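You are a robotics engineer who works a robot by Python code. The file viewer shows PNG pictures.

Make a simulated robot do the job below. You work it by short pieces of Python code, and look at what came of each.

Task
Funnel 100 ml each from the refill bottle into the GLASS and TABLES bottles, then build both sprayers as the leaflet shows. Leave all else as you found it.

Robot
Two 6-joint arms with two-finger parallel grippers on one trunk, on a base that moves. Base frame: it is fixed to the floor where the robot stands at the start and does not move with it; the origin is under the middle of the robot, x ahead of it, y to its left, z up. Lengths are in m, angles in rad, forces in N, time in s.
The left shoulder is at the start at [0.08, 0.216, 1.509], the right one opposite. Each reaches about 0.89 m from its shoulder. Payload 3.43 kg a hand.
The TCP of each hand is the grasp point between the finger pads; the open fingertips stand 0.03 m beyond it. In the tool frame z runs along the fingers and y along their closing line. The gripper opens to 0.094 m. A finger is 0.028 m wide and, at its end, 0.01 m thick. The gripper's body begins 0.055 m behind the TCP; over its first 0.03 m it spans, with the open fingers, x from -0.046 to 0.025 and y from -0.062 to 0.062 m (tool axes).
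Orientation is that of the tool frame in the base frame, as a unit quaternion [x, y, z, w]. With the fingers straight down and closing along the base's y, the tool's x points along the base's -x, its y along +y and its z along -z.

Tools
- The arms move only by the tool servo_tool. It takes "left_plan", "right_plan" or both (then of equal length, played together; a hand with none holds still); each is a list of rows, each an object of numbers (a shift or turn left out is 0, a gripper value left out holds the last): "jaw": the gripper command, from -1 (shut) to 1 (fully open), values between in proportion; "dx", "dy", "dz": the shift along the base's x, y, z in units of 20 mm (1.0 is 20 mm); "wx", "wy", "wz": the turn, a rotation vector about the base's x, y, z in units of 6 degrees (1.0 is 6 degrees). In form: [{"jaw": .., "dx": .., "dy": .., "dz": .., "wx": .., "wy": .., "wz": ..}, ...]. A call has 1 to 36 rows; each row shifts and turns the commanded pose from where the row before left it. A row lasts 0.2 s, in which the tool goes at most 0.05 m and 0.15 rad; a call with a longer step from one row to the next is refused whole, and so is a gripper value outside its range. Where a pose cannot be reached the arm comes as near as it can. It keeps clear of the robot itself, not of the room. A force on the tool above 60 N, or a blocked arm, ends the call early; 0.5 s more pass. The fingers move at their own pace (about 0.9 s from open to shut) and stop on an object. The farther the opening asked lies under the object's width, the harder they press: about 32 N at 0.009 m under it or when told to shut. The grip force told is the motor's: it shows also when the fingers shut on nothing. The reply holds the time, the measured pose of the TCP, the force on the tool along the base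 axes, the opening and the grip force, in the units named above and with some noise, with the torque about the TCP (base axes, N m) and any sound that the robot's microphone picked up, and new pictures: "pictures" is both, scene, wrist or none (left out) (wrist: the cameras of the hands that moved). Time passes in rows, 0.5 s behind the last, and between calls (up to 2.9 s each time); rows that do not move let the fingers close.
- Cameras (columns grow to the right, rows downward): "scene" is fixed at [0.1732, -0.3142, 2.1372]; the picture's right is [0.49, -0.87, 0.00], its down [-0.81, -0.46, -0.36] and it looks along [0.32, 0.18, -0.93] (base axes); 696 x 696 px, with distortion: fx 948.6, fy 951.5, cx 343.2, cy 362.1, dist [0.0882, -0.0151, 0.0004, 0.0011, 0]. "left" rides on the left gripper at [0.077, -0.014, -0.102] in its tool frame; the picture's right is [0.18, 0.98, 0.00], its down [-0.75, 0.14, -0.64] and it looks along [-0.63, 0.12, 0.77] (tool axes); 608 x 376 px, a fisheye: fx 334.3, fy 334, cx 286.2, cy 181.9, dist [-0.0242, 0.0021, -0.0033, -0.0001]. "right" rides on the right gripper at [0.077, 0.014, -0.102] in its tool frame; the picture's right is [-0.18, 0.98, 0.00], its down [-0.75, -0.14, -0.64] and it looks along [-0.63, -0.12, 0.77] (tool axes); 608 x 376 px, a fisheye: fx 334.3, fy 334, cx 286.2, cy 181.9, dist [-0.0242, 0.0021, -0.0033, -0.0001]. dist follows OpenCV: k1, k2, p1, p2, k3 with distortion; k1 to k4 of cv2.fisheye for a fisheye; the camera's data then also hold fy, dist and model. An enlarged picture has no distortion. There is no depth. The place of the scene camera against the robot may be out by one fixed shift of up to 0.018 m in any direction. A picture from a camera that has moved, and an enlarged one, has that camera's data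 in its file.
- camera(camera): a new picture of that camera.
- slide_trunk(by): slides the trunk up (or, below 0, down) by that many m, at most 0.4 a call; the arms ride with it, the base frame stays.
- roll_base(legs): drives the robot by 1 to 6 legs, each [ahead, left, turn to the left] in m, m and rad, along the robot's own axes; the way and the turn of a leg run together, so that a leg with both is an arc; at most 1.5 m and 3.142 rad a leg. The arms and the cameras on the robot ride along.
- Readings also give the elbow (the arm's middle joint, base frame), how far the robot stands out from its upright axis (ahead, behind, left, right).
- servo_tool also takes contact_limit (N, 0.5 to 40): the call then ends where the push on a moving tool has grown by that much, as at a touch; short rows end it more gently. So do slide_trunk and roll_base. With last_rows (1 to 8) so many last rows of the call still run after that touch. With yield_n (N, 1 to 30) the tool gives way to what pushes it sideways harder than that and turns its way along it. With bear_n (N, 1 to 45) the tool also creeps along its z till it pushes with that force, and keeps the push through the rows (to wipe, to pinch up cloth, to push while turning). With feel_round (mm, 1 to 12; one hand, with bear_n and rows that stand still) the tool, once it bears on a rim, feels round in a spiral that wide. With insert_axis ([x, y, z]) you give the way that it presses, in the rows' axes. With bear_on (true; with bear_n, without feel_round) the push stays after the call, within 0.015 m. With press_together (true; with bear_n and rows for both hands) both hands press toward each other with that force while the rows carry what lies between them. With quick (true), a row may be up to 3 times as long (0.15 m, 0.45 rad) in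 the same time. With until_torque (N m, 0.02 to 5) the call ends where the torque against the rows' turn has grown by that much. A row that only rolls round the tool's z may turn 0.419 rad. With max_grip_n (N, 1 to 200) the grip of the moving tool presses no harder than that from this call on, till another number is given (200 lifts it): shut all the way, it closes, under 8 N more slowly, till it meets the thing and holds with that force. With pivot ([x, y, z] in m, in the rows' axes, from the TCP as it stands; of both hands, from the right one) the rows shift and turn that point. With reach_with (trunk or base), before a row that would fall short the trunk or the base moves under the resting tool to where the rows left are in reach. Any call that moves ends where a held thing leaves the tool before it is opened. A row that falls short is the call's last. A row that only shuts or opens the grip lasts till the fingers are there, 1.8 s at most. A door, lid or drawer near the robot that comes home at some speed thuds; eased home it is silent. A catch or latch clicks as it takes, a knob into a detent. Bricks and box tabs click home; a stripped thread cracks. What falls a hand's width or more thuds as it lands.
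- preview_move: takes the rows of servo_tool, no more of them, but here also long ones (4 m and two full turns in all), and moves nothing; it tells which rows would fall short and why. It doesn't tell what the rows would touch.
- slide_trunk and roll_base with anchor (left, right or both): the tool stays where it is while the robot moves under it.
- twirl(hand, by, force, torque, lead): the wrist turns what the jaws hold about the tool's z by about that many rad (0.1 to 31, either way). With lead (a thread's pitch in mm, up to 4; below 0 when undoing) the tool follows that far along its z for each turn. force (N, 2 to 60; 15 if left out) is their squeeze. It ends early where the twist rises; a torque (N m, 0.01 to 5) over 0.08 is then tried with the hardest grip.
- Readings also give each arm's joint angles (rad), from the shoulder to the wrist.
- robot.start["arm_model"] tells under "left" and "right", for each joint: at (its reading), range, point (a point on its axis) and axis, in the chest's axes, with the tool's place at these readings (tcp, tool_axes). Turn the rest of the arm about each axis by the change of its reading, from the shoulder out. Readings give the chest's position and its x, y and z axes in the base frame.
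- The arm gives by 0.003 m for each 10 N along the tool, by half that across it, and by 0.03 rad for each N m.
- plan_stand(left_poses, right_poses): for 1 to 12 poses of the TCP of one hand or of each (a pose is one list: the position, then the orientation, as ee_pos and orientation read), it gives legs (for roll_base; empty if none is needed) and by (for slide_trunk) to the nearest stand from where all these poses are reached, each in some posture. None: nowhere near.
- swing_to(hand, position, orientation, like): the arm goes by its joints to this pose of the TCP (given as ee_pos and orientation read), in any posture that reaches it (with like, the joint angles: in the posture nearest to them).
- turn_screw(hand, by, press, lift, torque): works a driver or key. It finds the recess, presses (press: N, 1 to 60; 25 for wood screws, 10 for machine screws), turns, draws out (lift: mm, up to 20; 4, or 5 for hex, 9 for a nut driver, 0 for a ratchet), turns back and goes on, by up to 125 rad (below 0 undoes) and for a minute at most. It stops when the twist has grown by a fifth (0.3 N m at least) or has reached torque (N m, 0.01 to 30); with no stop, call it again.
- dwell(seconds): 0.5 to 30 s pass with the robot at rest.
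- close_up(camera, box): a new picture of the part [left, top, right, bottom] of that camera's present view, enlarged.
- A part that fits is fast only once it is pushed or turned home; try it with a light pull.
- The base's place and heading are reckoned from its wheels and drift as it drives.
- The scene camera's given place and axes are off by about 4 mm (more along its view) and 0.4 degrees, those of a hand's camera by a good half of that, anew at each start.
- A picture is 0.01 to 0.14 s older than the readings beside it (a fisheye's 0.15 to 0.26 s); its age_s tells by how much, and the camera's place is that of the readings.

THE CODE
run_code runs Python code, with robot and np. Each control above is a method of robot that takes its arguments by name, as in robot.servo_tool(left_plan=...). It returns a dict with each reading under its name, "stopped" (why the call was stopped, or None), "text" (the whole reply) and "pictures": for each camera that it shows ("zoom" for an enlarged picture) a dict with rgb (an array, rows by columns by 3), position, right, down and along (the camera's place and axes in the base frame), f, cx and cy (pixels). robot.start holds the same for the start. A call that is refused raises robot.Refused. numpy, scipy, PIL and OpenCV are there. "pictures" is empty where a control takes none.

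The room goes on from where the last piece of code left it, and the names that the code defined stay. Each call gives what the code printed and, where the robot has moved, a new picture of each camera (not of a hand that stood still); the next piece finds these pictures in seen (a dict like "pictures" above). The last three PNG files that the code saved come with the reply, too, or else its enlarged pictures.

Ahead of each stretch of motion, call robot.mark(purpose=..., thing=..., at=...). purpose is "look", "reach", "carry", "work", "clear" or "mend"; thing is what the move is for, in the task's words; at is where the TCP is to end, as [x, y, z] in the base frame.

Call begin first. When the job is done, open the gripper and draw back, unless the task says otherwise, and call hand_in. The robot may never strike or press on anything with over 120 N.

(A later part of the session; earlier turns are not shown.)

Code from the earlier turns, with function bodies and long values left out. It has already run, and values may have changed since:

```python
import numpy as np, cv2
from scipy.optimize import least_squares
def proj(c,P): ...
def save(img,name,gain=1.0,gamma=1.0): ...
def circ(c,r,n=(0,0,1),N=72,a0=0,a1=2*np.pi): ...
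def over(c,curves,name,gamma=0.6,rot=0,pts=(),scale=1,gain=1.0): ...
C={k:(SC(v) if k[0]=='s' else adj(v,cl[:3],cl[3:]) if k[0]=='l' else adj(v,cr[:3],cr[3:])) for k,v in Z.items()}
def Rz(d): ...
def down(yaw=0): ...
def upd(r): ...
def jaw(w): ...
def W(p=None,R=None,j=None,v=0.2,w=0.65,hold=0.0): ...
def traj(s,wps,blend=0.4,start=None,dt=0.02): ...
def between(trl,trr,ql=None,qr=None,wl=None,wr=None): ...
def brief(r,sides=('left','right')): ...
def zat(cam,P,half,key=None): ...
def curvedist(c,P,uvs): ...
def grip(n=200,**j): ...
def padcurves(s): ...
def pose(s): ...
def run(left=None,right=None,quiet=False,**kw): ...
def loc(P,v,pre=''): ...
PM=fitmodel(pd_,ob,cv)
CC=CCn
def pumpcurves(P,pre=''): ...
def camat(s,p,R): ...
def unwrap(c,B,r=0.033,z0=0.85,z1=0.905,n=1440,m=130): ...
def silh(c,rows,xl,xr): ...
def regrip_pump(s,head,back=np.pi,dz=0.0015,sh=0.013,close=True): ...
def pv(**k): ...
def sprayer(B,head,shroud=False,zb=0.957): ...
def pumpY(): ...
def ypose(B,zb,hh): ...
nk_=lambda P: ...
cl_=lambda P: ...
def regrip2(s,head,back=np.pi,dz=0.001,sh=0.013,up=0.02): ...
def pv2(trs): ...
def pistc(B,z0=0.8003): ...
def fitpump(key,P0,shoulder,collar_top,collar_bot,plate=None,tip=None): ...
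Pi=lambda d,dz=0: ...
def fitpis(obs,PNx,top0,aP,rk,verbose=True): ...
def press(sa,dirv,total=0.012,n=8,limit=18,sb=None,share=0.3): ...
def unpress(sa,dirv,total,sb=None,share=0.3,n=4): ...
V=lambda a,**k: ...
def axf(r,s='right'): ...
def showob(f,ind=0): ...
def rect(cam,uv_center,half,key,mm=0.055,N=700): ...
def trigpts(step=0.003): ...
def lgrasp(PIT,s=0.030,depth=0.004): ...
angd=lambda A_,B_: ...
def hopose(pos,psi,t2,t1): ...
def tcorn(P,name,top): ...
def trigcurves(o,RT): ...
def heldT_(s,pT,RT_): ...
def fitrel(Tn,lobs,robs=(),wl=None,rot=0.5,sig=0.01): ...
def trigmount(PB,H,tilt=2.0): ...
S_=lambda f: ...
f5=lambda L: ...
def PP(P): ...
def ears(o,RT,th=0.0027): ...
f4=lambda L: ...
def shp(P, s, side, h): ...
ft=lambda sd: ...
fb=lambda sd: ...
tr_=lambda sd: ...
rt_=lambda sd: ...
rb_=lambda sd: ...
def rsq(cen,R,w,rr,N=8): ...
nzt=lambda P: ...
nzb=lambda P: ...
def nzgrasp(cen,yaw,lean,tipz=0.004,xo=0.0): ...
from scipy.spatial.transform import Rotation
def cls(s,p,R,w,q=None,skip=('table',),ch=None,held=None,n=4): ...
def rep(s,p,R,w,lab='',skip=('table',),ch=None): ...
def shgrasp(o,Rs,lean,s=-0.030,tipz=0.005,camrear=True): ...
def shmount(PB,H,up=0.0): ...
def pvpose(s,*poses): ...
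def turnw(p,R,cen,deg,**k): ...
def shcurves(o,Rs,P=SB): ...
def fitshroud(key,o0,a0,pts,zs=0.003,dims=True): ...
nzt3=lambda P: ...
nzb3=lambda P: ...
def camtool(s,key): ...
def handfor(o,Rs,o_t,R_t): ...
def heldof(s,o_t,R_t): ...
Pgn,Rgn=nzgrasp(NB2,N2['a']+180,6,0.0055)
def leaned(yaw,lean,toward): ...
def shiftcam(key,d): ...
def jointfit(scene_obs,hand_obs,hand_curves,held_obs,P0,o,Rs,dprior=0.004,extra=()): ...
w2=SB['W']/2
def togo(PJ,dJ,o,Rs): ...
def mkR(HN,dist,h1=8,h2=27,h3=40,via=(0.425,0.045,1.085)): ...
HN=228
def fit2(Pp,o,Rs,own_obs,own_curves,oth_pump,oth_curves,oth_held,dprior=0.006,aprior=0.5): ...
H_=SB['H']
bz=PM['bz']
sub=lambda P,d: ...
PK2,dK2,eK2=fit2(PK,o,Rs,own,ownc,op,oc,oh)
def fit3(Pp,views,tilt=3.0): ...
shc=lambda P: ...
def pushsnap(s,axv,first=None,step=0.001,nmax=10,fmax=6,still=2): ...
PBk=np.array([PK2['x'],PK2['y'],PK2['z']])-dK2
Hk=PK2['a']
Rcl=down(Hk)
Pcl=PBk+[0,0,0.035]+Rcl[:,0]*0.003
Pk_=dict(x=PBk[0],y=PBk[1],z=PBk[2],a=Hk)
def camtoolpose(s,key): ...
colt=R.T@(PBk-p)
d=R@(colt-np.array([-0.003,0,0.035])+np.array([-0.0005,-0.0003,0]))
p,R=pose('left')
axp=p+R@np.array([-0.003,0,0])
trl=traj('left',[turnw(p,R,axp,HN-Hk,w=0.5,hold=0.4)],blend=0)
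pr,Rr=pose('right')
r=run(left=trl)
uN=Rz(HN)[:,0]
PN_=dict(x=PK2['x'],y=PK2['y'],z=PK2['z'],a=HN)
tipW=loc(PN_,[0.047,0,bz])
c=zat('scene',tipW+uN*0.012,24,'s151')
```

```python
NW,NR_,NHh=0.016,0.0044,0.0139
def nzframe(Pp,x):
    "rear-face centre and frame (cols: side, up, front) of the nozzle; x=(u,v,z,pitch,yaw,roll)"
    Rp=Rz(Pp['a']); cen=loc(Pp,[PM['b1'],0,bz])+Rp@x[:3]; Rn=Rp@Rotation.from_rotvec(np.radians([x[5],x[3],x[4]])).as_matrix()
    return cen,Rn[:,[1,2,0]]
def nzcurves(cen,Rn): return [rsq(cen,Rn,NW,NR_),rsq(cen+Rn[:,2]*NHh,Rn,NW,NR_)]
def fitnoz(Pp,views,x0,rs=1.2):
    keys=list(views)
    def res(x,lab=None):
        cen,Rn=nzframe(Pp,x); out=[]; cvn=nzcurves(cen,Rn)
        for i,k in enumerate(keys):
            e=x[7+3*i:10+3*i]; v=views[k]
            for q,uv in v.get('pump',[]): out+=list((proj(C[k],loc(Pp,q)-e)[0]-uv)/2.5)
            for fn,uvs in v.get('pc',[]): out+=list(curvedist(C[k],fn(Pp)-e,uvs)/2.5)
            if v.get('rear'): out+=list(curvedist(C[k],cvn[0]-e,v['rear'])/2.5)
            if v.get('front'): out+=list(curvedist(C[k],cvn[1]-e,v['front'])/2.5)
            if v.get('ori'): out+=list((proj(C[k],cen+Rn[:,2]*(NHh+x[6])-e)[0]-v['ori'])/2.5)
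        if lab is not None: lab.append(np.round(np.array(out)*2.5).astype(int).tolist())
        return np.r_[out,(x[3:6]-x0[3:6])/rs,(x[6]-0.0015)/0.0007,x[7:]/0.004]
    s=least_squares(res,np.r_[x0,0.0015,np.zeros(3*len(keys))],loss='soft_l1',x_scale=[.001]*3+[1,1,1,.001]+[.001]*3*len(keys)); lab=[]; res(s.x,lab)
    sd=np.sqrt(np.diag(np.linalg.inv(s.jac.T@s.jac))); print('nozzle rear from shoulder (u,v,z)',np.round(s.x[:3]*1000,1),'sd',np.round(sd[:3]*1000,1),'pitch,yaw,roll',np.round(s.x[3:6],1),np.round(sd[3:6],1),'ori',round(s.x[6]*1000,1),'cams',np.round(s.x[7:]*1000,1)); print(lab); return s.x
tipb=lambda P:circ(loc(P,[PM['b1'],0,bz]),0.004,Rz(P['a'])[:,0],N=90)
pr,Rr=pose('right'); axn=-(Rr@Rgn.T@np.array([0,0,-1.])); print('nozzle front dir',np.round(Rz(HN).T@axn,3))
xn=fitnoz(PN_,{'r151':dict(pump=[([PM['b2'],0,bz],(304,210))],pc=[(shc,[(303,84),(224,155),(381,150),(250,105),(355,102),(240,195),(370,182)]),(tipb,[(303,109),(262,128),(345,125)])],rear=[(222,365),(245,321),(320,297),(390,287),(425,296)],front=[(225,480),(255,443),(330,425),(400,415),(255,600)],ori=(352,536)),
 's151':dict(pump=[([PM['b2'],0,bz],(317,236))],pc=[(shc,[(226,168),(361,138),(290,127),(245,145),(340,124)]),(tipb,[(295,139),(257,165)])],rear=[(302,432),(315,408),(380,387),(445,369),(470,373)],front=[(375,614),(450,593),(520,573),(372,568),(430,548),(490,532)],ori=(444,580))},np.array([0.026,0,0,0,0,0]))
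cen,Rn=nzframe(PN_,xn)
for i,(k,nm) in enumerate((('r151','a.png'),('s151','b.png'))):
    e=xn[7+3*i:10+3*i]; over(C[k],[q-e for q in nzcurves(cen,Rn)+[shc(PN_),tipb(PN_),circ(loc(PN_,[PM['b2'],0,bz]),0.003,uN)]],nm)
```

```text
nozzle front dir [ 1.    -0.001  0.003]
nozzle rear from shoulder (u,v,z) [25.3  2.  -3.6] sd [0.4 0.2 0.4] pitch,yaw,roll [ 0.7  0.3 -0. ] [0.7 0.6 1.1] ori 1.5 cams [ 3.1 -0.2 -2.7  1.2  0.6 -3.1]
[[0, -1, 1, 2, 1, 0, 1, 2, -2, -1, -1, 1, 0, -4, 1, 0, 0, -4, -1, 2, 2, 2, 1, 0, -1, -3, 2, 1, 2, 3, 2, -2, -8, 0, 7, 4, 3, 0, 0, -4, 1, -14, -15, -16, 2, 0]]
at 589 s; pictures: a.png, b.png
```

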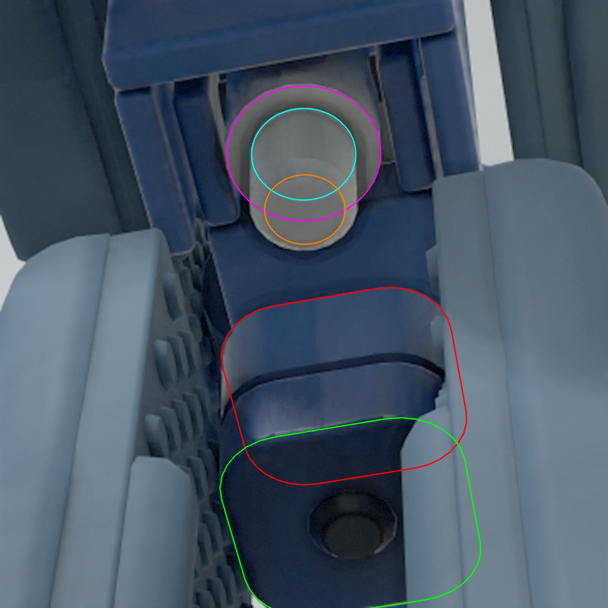

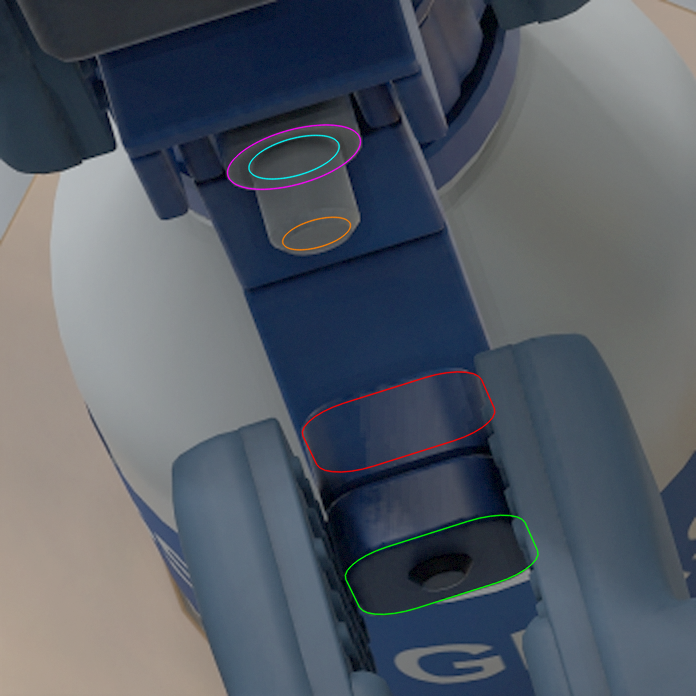

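```python
Rp=Rz(HN); lat=Rp@np.array([0,-0.002,0.0036])
robot.mark(purpose='carry',thing='blue nozzle onto the barrel',at=list(map(float,pr+lat-uN*0.025)))
r=upd(robot.servo_tool(right_plan=[V(lat*0.5-uN*0.004),V(lat*0.5-uN*0.006),V(-uN*0.0045),{},{}])); brief(r,('right',))
c=zat('right',tipW+uN*0.006-eK2,30,'r152'); save(c['rgb'],'a.png',gamma=0.6)
c=zat('scene',tipW+uN*0.006,16,'s152'); save(c['rgb'],'b.png',gamma=0.5)
```

```text
right p [0.4277 0.0735 1.027 ] F [0.2, -0.2, -0.3] T [0.0, 0.01, -0.01] w 0.0161 g 3.6 q [-1.04 -0.49  0.    1.79 -2.21 -0.26 -0.9 ]
t 589.7 stopped: None | right joints allow a turn about the tool's z of: [3.84, -2.094] | chest [0.1301, -0.0007, 1.5061]
at 590 s; pictures: scene, right, a.png, b.png
```

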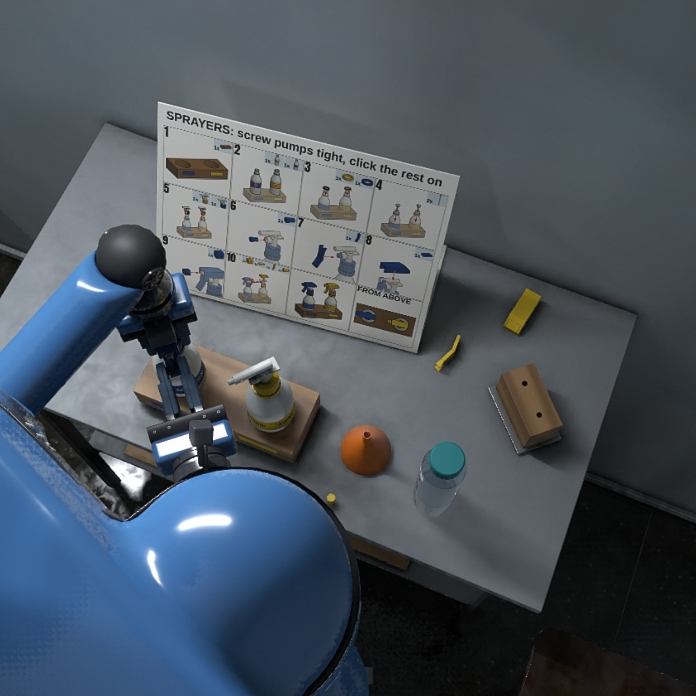

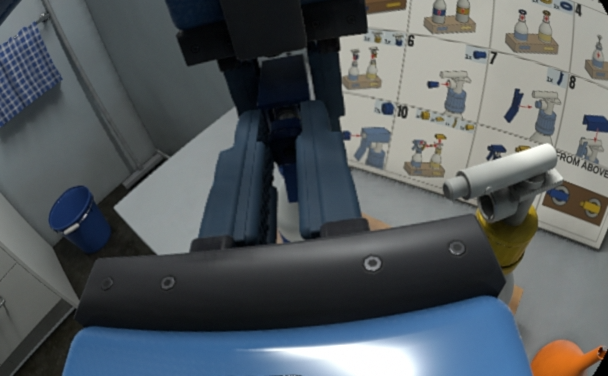

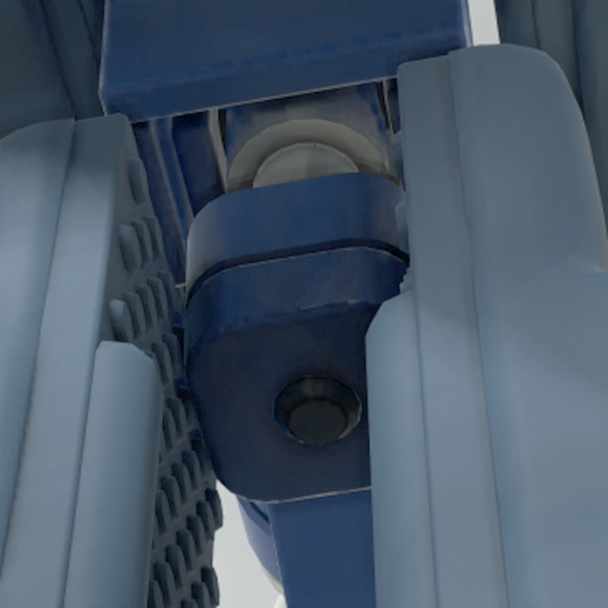

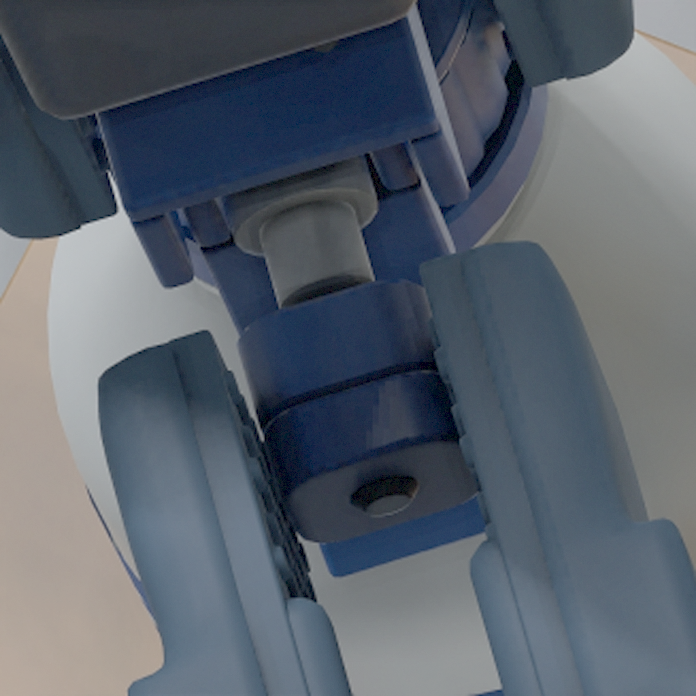

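```python
xn=fitnoz(PN_,{'r152':dict(pc=[(shc,[(305,120),(245,147),(365,135),(228,185),(388,178)]),(tipb,[(306,143),(262,170),(350,160)])],rear=[(187,250),(205,205),(280,184),(355,173),(390,180)],front=[(187,370),(215,338),(290,312),(360,301),(240,494),(320,497),(203,440)],ori=(317,422)),
 's152':dict(pc=[(shc,[(234,243),(377,207),(305,191),(255,211),(355,189)]),(tipb,[(310,202),(262,233)])],rear=[(239,345),(255,321),(320,297),(385,281),(412,285)],front=[(285,510),(305,482),(370,455),(435,441),(320,542),(400,523),(470,499)],ori=(388,504))},np.array([0.011,0,0,0.5,0.3,0]))
cen,Rn=nzframe(PN_,xn)
for i,(k,nm) in enumerate((('r152','a.png'),('s152','b.png'))):
    e=xn[7+3*i:10+3*i]; over(C[k],[q-e for q in nzcurves(cen,Rn)+[shc(PN_),tipb(PN_),circ(loc(PN_,[PM['b2'],0,bz]),0.003,uN)]],nm)
```

```text
nozzle rear from shoulder (u,v,z) [11.  -0.1  0.5] sd [0.3 0.2 0.3] pitch,yaw,roll [0.7 0.2 0.2] [0.5 0.6 1. ] ori 1.4 cams [ 3.4  1.1 -3.1  0.9  0.2 -1.9]
[[0, 1, 3, 1, -1, 0, -2, -2, 0, 1, 0, -1, 1, -1, -7, 2, 2, -1, 1, 0, 2, -1, 2, 0, 1, 2, 0, -1, -4, -2, 6, 7, 4, 0, 0, -4, 0, -5, 0, 0, 2, 1, 1]]
at 590 s; pictures: a.png, b.png
```

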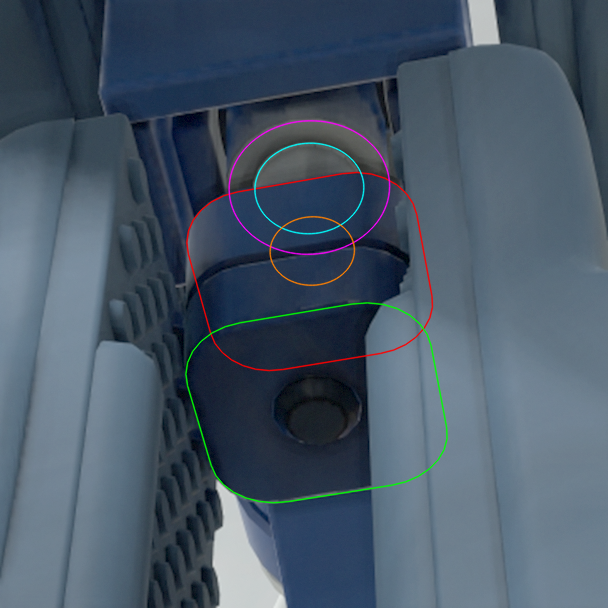

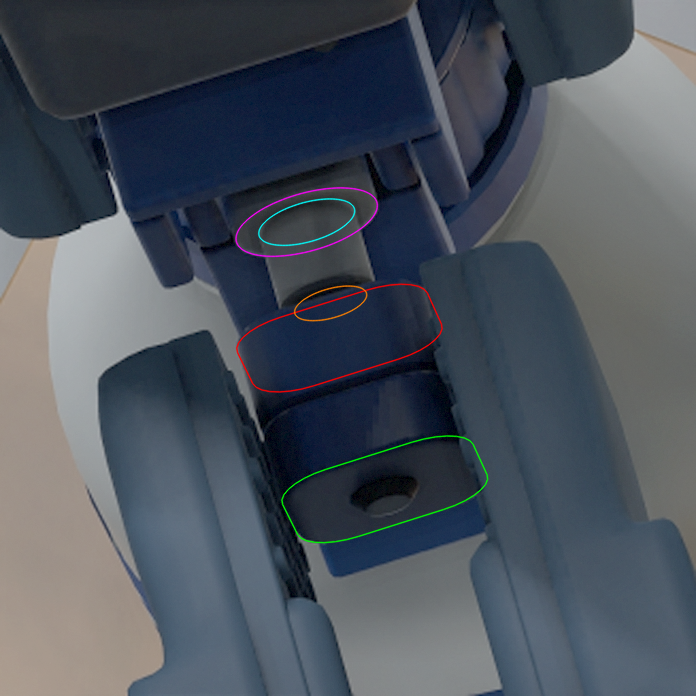

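```python
robot.mark(purpose='work',thing='blue nozzle: click onto the barrel',at=list(map(float,pose('right')[0]-uN*0.0105)))
r=upd(robot.servo_tool(right_plan=[V(-uN*0.002+[0,0,-0.0003]),V(-uN*0.002),V(-uN*0.002),V(-uN*0.0015),{},{},{}],contact_limit=3)); brief(r,('right',)); print(r.get('heard'),r.get('right_mean force'))
if not r['stopped'] and not r.get('heard'):
    r=pushsnap('right',-uN,step=0.0011,nmax=5,fmax=4)
c=zat('right',tipW+uN*0.003-eK2,30,'r153'); save(c['rgb'],'a.png',gamma=0.6)
c=zat('scene',tipW+uN*0.003,16,'s153'); save(c['rgb'],'b.png',gamma=0.5)
```

```text
right p [0.4304 0.0754 1.0265] F [-0.2, 0.2, -0.4] T [-0.01, 0.01, -0.01] w 0.0161 g 3.6 q [-1.03 -0.48  0.    1.78 -2.21 -0.25 -0.89]
t 591.0 stopped: stopped in row 4 (right hand): the force on the tool changed by as much as was asked; the commanded pose now lies on the row's line, as far along as the tool got | right joints allow a turn about the tool's z of: [3.84, -2.094] / stopped in row 4 (right hand): the force on the tool changed by as much as was asked; the commanded pose now lies on the row's line, as far along as the tool got | chest [0.1302, -0.0007, 1.506]
None None
at 591 s; pictures: scene, right, a.png, b.png
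```

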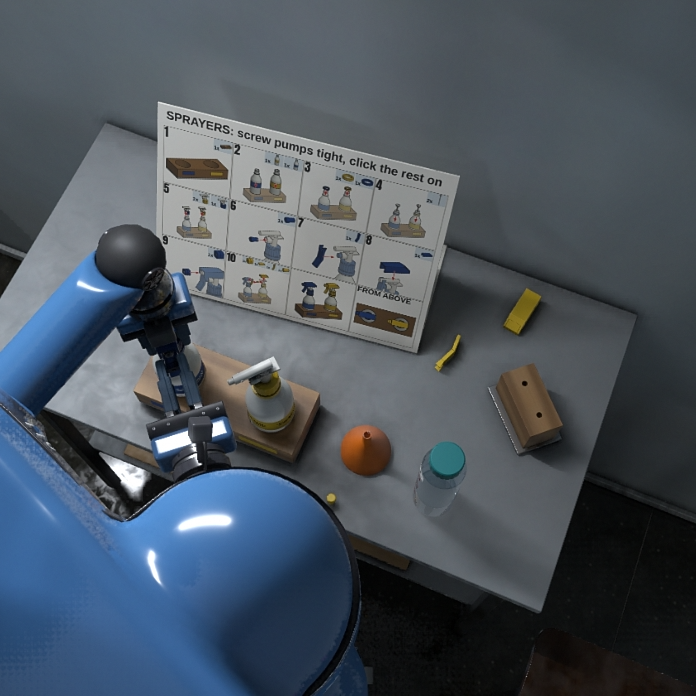

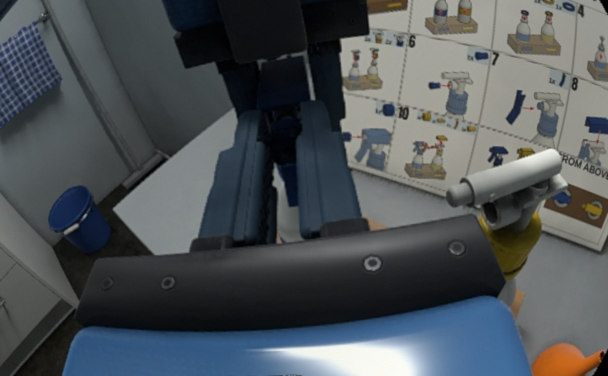

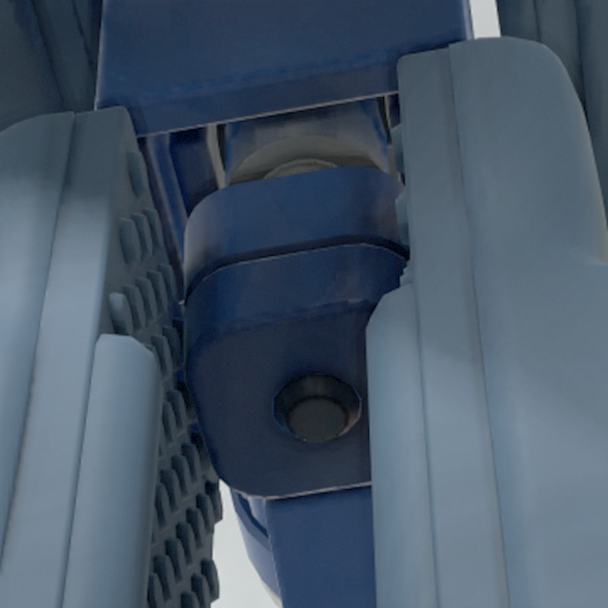

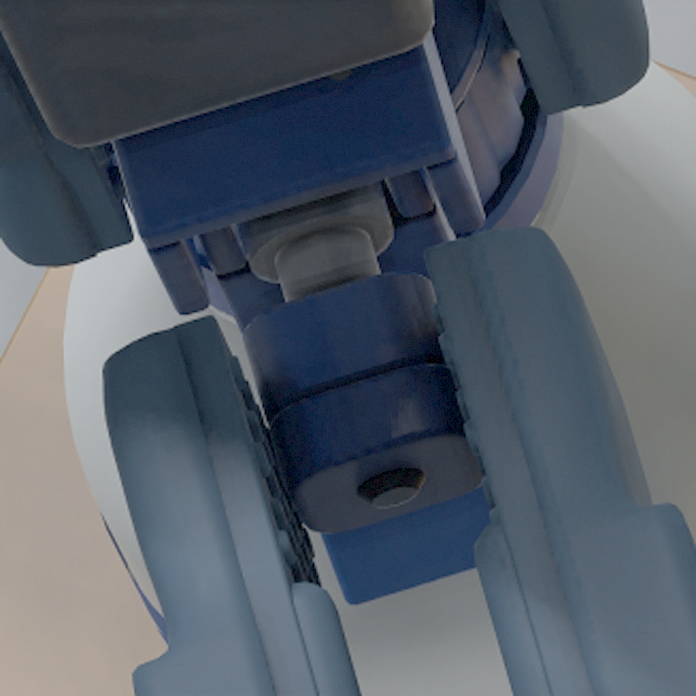

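```python
xn=fitnoz(PN_,{'r153':dict(pc=[(shc,[(305,136),(245,165),(365,150),(231,182),(385,170)]),(tipb,[(305,159),(270,174),(335,165)])],rear=[(185,245),(203,199),(280,178),(355,167),(390,174)],front=[(186,365),(214,333),(290,307),(360,297),(240,490),(320,492),(203,436)],ori=(318,419)),
 's153':dict(pc=[(shc,[(250,270),(392,234),(320,217),(270,238),(370,215)]),(tipb,[(325,228),(276,262)])],rear=[(245,338),(262,313),(325,289),(390,273),(420,277)],front=[(293,500),(312,472),(378,446),(443,433),(327,533),(407,514),(478,490)],ori=(395,497))},np.array([0.0075,0,0,0.5,0.3,0]))
cen,Rn=nzframe(PN_,xn)
for i,(k,nm) in enumerate((('r153','a.png'),('s153','b.png'))):
    e=xn[7+3*i:10+3*i]; over(C[k],[q-e for q in nzcurves(cen,Rn)+[shc(PN_),tipb(PN_),circ(loc(PN_,[PM['b2'],0,bz]),0.003,uN)]],nm,gamma=0.5)
```

```text
nozzle rear from shoulder (u,v,z) [ 7.7 -0.1  0.2] sd [0.3 0.2 0.3] pitch,yaw,roll [ 0.8  0.5 -0.1] [0.5 0.6 1. ] ori 1.6 cams [ 2.9  0.3 -3.   0.5 -0.1 -1.6]
[[0, -1, 2, 2, 2, 0, 0, -2, 2, 1, 0, -1, 0, 0, -6, 2, 1, -1, 0, 0, 2, -1, 3, 0, 1, 1, -1, -2, -1, -2, 5, 7, 4, 0, -2, -3, 0, -6, -1, 0, 3, 1, 0]]
at 591 s; pictures: a.png, b.png
```

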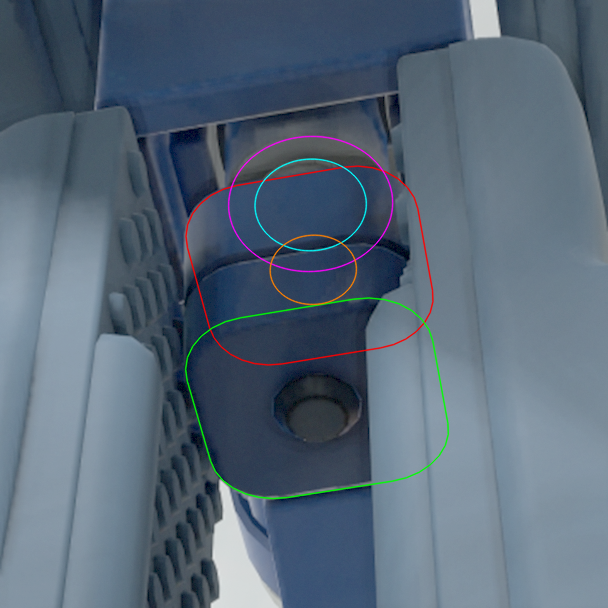

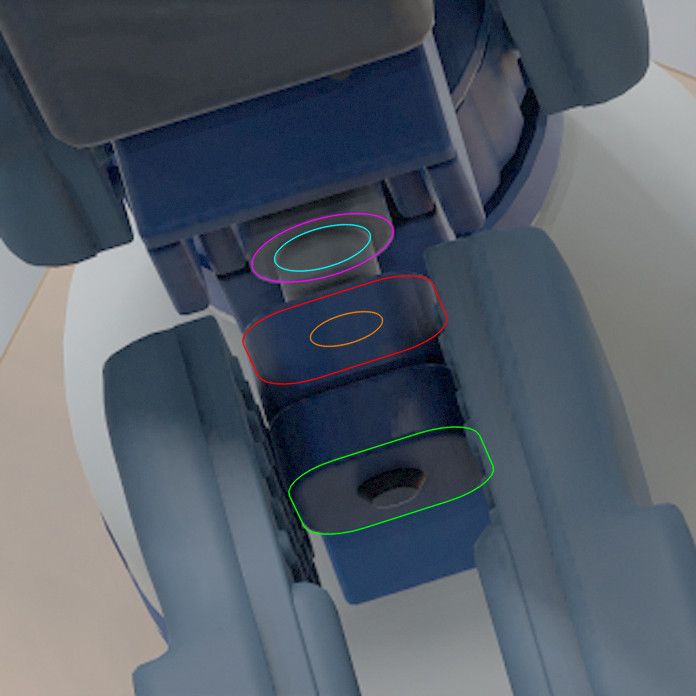

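```python
r=pushsnap('right',-uN,step=0.0013,nmax=7,fmax=4)
c=zat('right',tipW+uN*0.003-eK2,30,'r154'); save(c['rgb'],'a.png',gamma=0.6)
c=zat('scene',tipW+uN*0.003,16,'s154'); save(c['rgb'],'b.png',gamma=0.5)
```

```text
0 tot 1.3 push 1.9 [-1.83 -0.91  0.96] None None
1 tot 2.6 push 2.75 [-1.34 -2.49  1.01] None None
2 tot 3.9 push 3.85 [-2.45 -2.97 -0.16] None None
3 tot 5.2 push 4.41 [-3.13 -3.12  0.33] None None
at 595 s; pictures: scene, a.png, b.png
```

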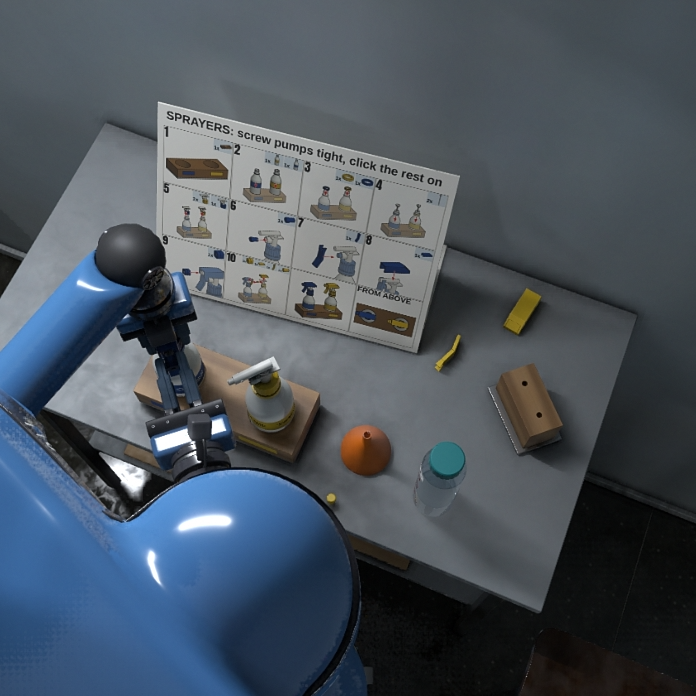

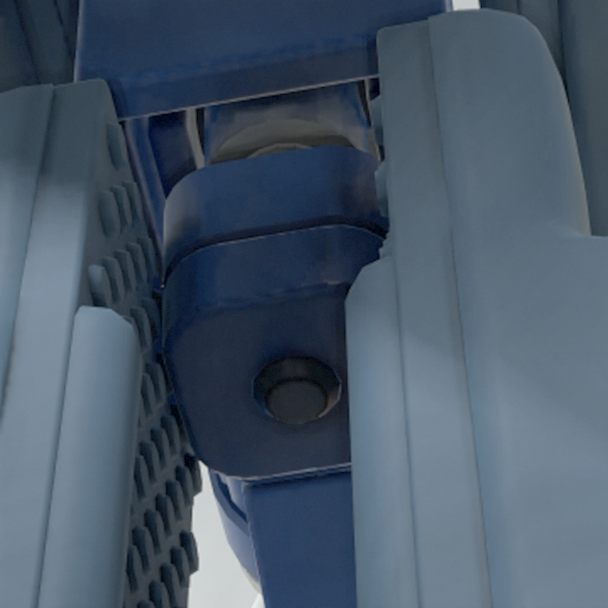

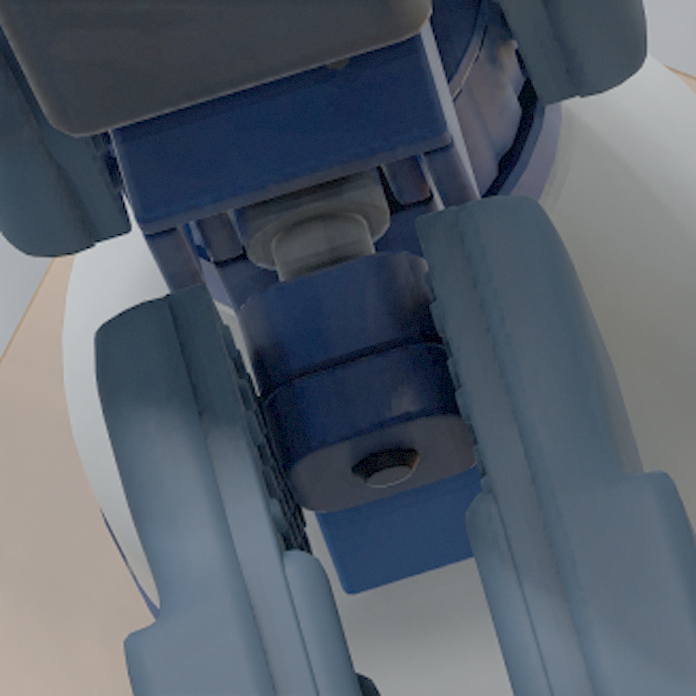

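```python
c=zat('right',tipW+uN*0.003-eK2,18,'r155'); save(c['rgb'],'a.png',gamma=0.45)
c=zat('scene',tipW+uN*0.003,9,'s155'); save(c['rgb'],'b.png',gamma=0.45)
V151={'r151':dict(pump=[([PM['b2'],0,bz],(304,210))],pc=[(shc,[(303,84),(224,155),(381,150),(250,105),(355,102),(240,195),(370,182)]),(tipb,[(303,109),(262,128),(345,125)])],rear=[(222,365),(245,321),(320,297),(390,287),(425,296)],front=[(225,480),(255,600)],ori=(352,536)),
 's151':dict(pump=[([PM['b2'],0,bz],(317,236))],pc=[(shc,[(226,168),(361,138),(290,127),(245,145),(340,124)]),(tipb,[(295,139),(257,165)])],rear=[(302,432),(315,408),(380,387),(445,369),(470,373)],front=[(375,614),(450,593),(520,573)],ori=(444,580))}
for NHh in (0.0139,0.0145,0.015):
    xx=fitnoz(PN_,V151,np.array([0.026,0,0,0,0,0]),rs=0.5)
NHh=0.0139
```

```text
nozzle rear from shoulder (u,v,z) [25.1  2.  -3.8] sd [0.3 0.1 0.3] pitch,yaw,roll [-0.1  0.  -0. ] [0.5 0.4 0.5] ori 1.6 cams [ 3.4  0.2 -3.   1.   0.3 -2.1]
[[1, 0, 1, 2, 1, -1, 1, 2, -2, -1, -1, 1, 1, -3, 1, 1, 0, -5, 2, 0, 1, -1, -3, 2, 2, 2, 3, 2, -2, -8, 0, 4, 1, 1, -2, 2, -2, 3, 1, -1]]
nozzle rear from shoulder (u,v,z) [24.7  1.9 -4.1] sd [0.3 0.1 0.3] pitch,yaw,roll [0.3 0.1 0.1] [0.5 0.4 0.5] ori 1.3 cams [ 2.8 -0.6 -2.4  0.4 -0.6  0.3]
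[[1, -1, 2, 3, 1, 0, 1, 3, -2, -1, -1, 1, 1, -3, 1, 0, 1, -3, 0, 0, 1, -1, -3, 2, 2, 2, 3, 2, -2, -7, -1, 1, -1, -1, -4, -1, -5, 0, 1, -1]]
nozzle rear from shoulder (u,v,z) [24.5  1.9 -4.3] sd [0.4 0.2 0.3] pitch,yaw,roll [0.5 0.1 0.1] [0.7 0.4 0.5] ori 1.0 cams [ 2.3 -1.3 -1.9 -0.  -1.1  1.8]
[[1, -1, 2, 3, 2, 0, 1, 3, -1, -1, -1, 1, 2, -3, 1, 0, 1, -1, 0, 0, 2, -1, -3, 2, 2, 2, 3, 2, -2, -7, 0, 0, -3, -3, -5, -3, -8, -3, 1, -1]]
at 595 s; pictures: a.png, b.png
```

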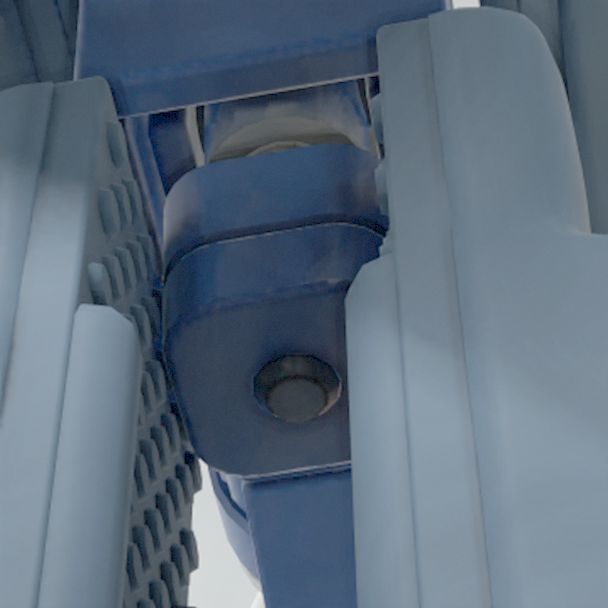

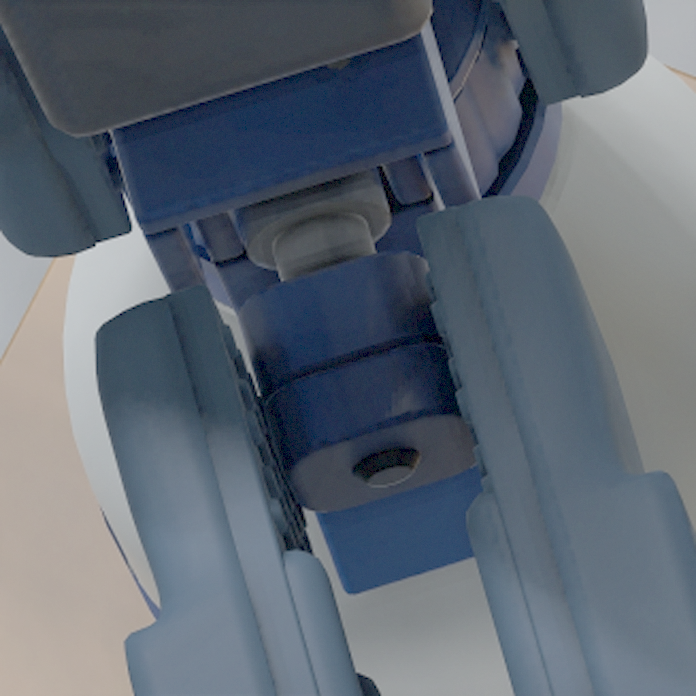

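```python
r=grip(n=11,right=-1); p_before=pose('right')[0]
r=upd(robot.servo_tool(right_plan=[{},{},{}],bear_n=9,feel_round=2,insert_axis=[float(v) for v in -uN])); print(r['text'][-700:]); brief(r)
print(np.round(Rz(HN).T@(pose('right')[0]-p_before)*1000,1))
c=zat('right',tipW+uN*0.003-eK2,30,'r156'); save(c['rgb'],'a.png',gamma=0.5)
c=zat('scene',tipW+uN*0.003,16,'s156'); save(c['rgb'],'b.png',gamma=0.5)
```

```text
right p [0.4326 0.0801 1.0272] F [-2.9, -3.7, 0.0] T [-0.06, 0.03, 0.0] w 0.016 g 8.8 q [-1.03 -0.47  0.    1.78 -2.19 -0.24 -0.92]
t 595.2 stopped: None | right joints allow a turn about the tool's z of: [3.84, -2.094] | chest [0.1301, -0.0008, 1.5061]
ight_wrist_torque: [0.02, 0.01, -0.03]
right_width: 0.016
right_gripper_force: 8.7
right_joint angles: [-1.028, -0.452, 0.0, 1.773, -2.178, -0.237, -0.927]
right_elbow: [0.1458, -0.3227, 1.1623]
right joints allow a turn about the tool's z of: [4.014, -2.094]
the right tool went since the first touch: [0.004, 0.0049, -0.0001]
trunk travel left (down, up): [-0.837, 0.003]
robot x, y, heading: [0.1283, 0.0, -0.005]
stands out: [0.421, 0.367, 0.304, 0.398]
chest position: [0.13, -0.0009, 1.506]
chest axes: [[1.0, 0.0003, 0.0], [-0.0003, 1.0, 0.0001], [0.0, -0.0001, 1.0]]
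stopped in row 3 (right hand): it sank and bears again, or is held from two sides; the commanded pose is now the measured one
left p [0.4886 0.1406 0.997 ] F [0.0, -0.2, 0.5] T [0.05, -0.03, 0.02] w 0.0349 g 15.8 q [-0.26 -0.18  0.    2.05 -0.   -1.87 -2.04]
right p [0.4375 0.0847 1.026 ] F [-1.0, -0.2, 0.0] T [0.02, 0.01, -0.03] w 0.016 g 8.7 q [-1.03 -0.45  0.    1.77 -2.18 -0.24 -0.93]
t 606.3 stopped: stopped in row 3 (right hand): it sank and bears again, or is held from two sides; the commanded pose is now the measured one | right joints allow a turn about the tool's z of: [4.014, -2.094] / the right tool went since the first touch: [0.004, 0.0049, -0.0001] / stopped in row 3 (right hand): it sank and bears again, or is held from two sides; the commanded pose is now the measured one | chest [0.13, -0.0009, 1.506]
[-7.4 -2.9 -0.3]
at 606 s; pictures: scene, right, a.png, b.png
```

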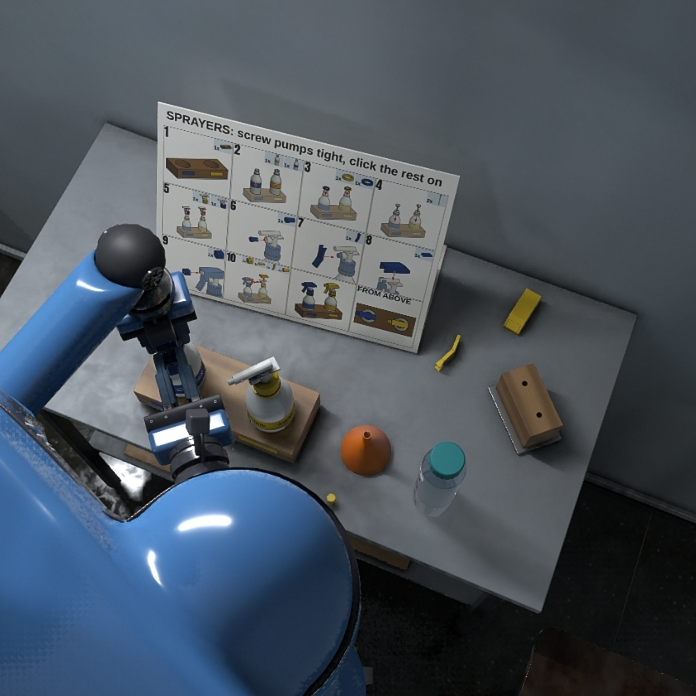

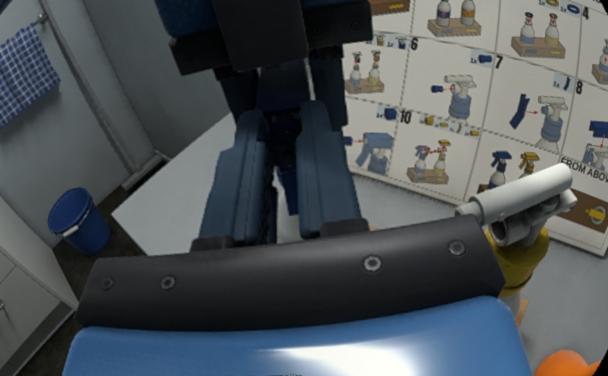

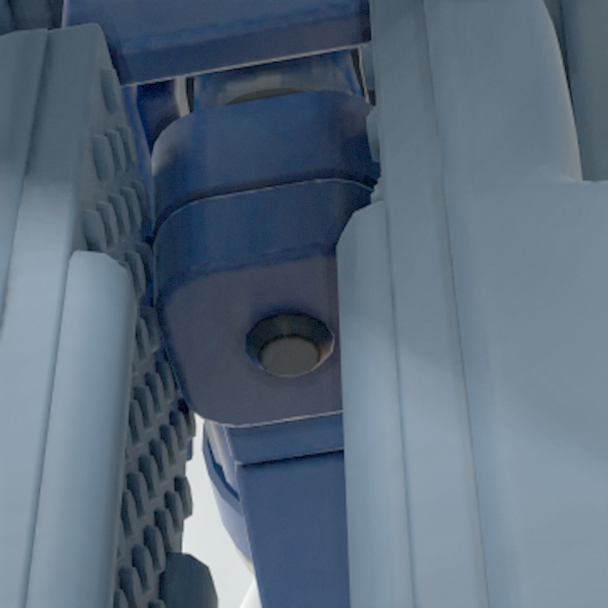

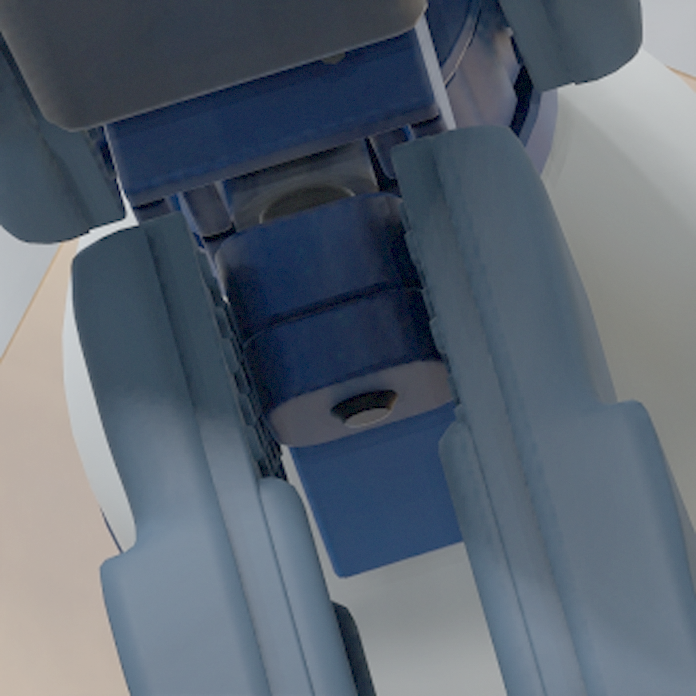

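```python
print(r.get('heard'), [l for l in r['text'].split('\n') if 'heard' in l or 'force' in l])
xn=fitnoz(PN_,{'r156':dict(pc=[(shc,[(275,90),(240,96)])],pump=[([0.0386,-w2,0.0498+H_-0.0034],(121,86))],rear=[(150,165),(170,125),(240,103),(320,91),(355,96)],front=[(153,300),(185,268),(260,245),(325,233),(215,423),(290,423),(170,365)],ori=(290,356)),
 's156':dict(pc=[(tipb,[(305,184),(262,210),(350,190)])],pump=[([0.0386,-w2,0.0498+H_],(127,197))],rear=[(216,258),(235,232),(300,211),(365,194),(395,197)],front=[(268,420),(290,395),(350,373),(420,360),(300,446),(380,427),(450,403)],ori=(368,416))},np.array([0.004,0,0,0.5,0.3,0]))
cen,Rn=nzframe(PN_,xn)
for i,(k,nm) in enumerate((('r156','a.png'),('s156','b.png'))):
    e=xn[7+3*i:10+3*i]; over(C[k],[q-e for q in nzcurves(cen,Rn)+[shc(PN_),tipb(PN_)]],nm,gamma=0.45)
```

```text
None ['left_force: [0.0, -0.2, 0.5]', 'left_mean force: [4.84, 6.75, 1.39]', 'left_gripper_force: 15.8', 'right_force: [-1.0, -0.2, 0.0]', 'right_mean force: [-4.6, -6.13, 1.15]', 'right_gripper_force: 8.7']
nozzle rear from shoulder (u,v,z) [ 3.9 -0.3  0.2] sd [0.3 0.3 0.4] pitch,yaw,roll [4.  0.3 0.5] [0.7 0.6 1.1] ori 1.6 cams [ 1.9 -2.8 -4.2 -1.9 -2.8 -2.7]
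[[-41, 26, -3, 0, 1, 0, 1, -1, 0, 1, -4, 2, 3, -1, 1, 1, 0, -2, 4, 0, 0, -1, -4, -2, 6, 5, 3, 0, -4, -5, -4, -10, -2, 0, 1, 1, 1]]
at 606 s; pictures: a.png, b.png
```

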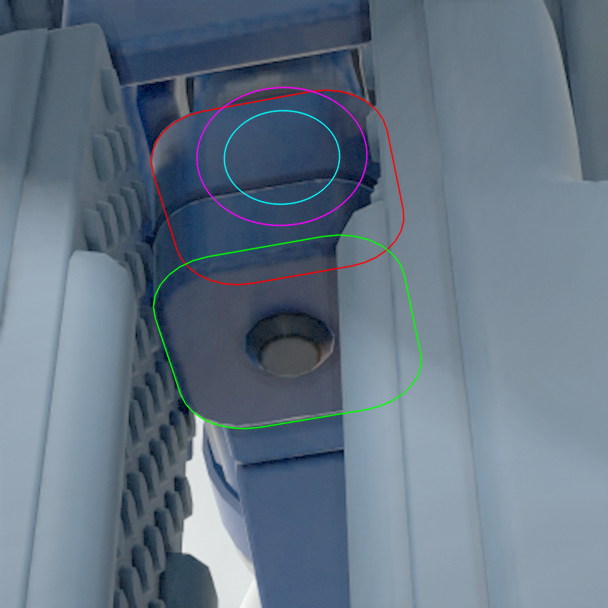

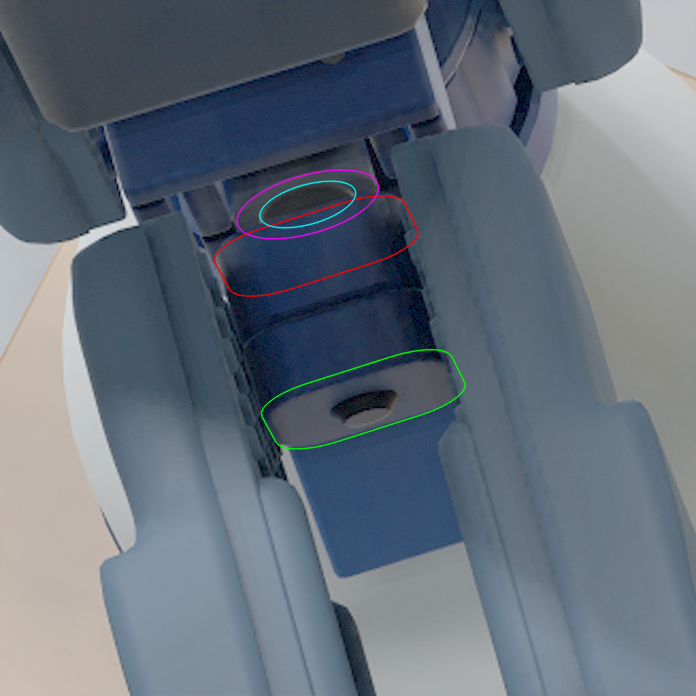

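```python
robot.mark(purpose='mend',thing='blue nozzle: straighten on the tip',at=list(map(float,pose('right')[0]+[0,0,0.0024])))
r=grip(n=28,left=-1); r=grip(n=16,right=-1)
vN=Rz(HN)[:,1]; pr,Rr=pose('right'); pv_=Rr@np.array([-0.004,0,0.032]); w=-vN*4.2/6/2
r=upd(robot.servo_tool(right_plan=[dict(wx=float(w[0]),wy=float(w[1]))]*2+[{},{},{}],pivot=[float(v) for v in pv_])); brief(r,('right',)); print(r.get('right_mean force'),r.get('heard'))
robot.mark(purpose='work',thing='blue nozzle: click onto the barrel',at=list(map(float,pose('right')[0]-uN*0.003)))
r=pushsnap('right',-uN,step=0.0015,nmax=7,fmax=9)
c=zat('right',tipW+uN*0.003-eK2,30,'r157'); save(c['rgb'],'a.png',gamma=0.5)
c=zat('scene',tipW+uN*0.003,16,'s157'); save(c['rgb'],'b.png',gamma=0.5)
```

```text
left p [0.4886 0.1405 0.997 ] F [0.2, 0.7, 1.4] T [0.03, -0.03, 0.03] w 0.0346 g 25.0 q [-0.26 -0.18  0.    2.05 -0.   -1.87 -2.04]
t 606.9 stopped: None | left joints allow a turn about the tool's z of: [0.873, -5.061] | chest [0.13, -0.0008, 1.5061]
right p [0.4375 0.0846 1.026 ] F [-0.6, 0.0, 0.7] T [0.01, -0.01, 0.04] w 0.0159 g 15.7 q [-1.03 -0.45  0.    1.77 -2.18 -0.24 -0.92]
t 607.4 stopped: None | right joints allow a turn about the tool's z of: [4.014, -2.094] | chest [0.13, -0.0008, 1.5061]
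right p [0.4371 0.0842 1.029 ] F [-0.5, -2.0, 0.1] T [0.01, 0.0, -0.03] w 0.0158 g 15.1 q [-1.03 -0.46  0.    1.84 -1.58 -0.2  -1.52]
t 608.5 stopped: None | right joints allow a turn about the tool's z of: [4.538, -1.571] | chest [0.13, -0.0008, 1.5061]
[0.15, -1.9, 1.11] None
0 tot 1.5 push 4.25 [-2.03 -3.89  1.85] None None
1 tot 3.0 push 6.83 [-3.85 -5.72  2.76] None None
2 tot 4.5 push 7.28 [-4.21 -6.01  2.43] None None
3 tot 6.0 push 8.21 [-5.07 -6.48  2.21] snap None
at 612 s; pictures: scene, right, a.png, b.png
```

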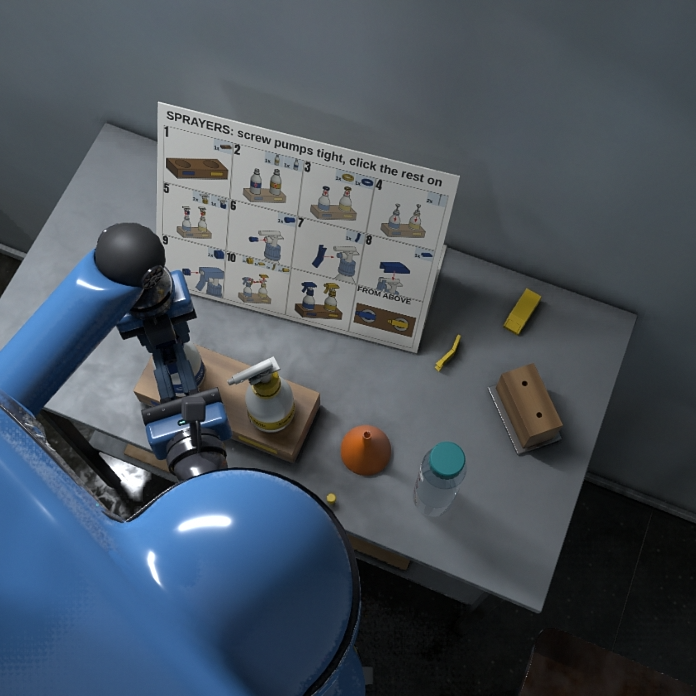

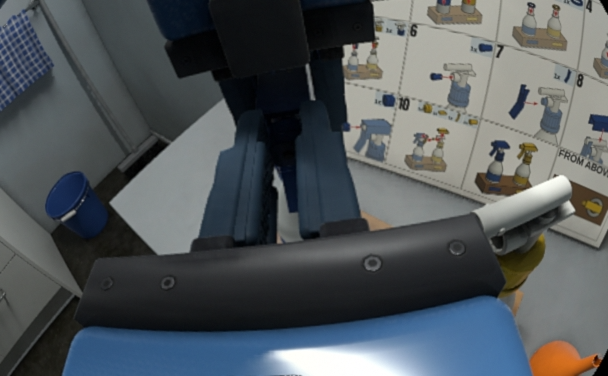

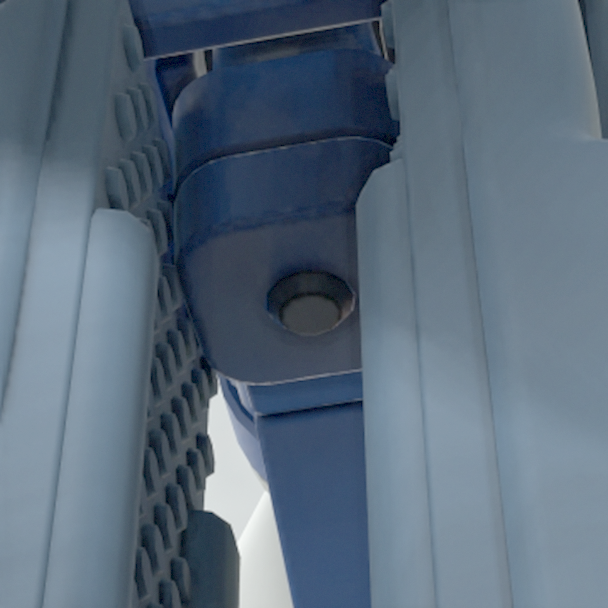

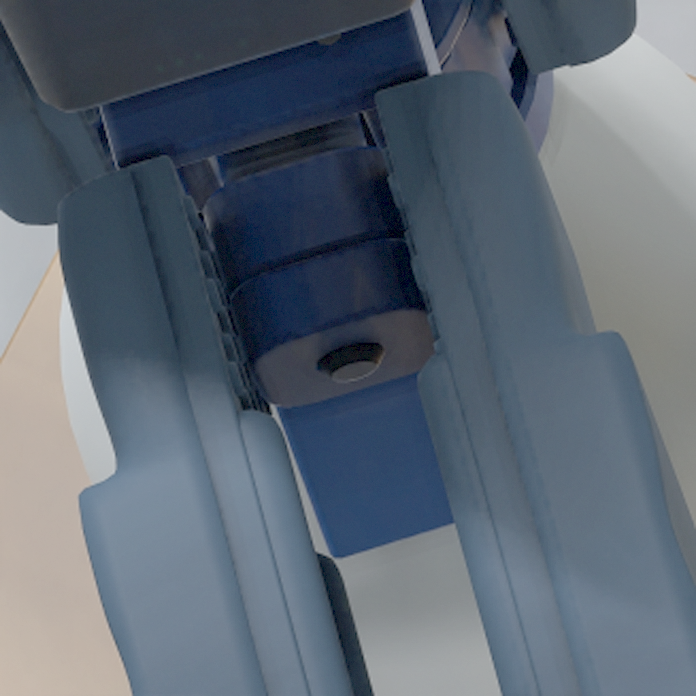

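```python
robot.mark(purpose='work',thing='blue nozzle: light pull check',at=list(map(float,pose('right')[0]+uN*0.004)))
r=upd(robot.servo_tool(right_plan=[V(uN*0.002+[0,0,0.0004]),V(uN*0.0015+[0,0,0.0003],jaw=-1),{},{},{}],max_grip_n=6)); Fm_=np.array(r['right_mean force']); print(Fm_,Fm_@uN,r.get('heard'))
if not r.get('heard') and Fm_@uN>-0.8:
    st=min(0.002,(Fm_@uN+1.4)/1.9*0.001); r=pushsnap('right',uN,step=st,nmax=1,still=3)
c=zat('scene',tipW+uN*0.003,16,'s158'); save(c['rgb'],'b.png',gamma=0.5)
```

```text
[-0.75 -1.19 -0.98] 1.3861902970872426 None
0 tot 1.5 push 0.77 [ 2.   -0.76 -2.13] None None
at 615 s; pictures: scene, b.png
```

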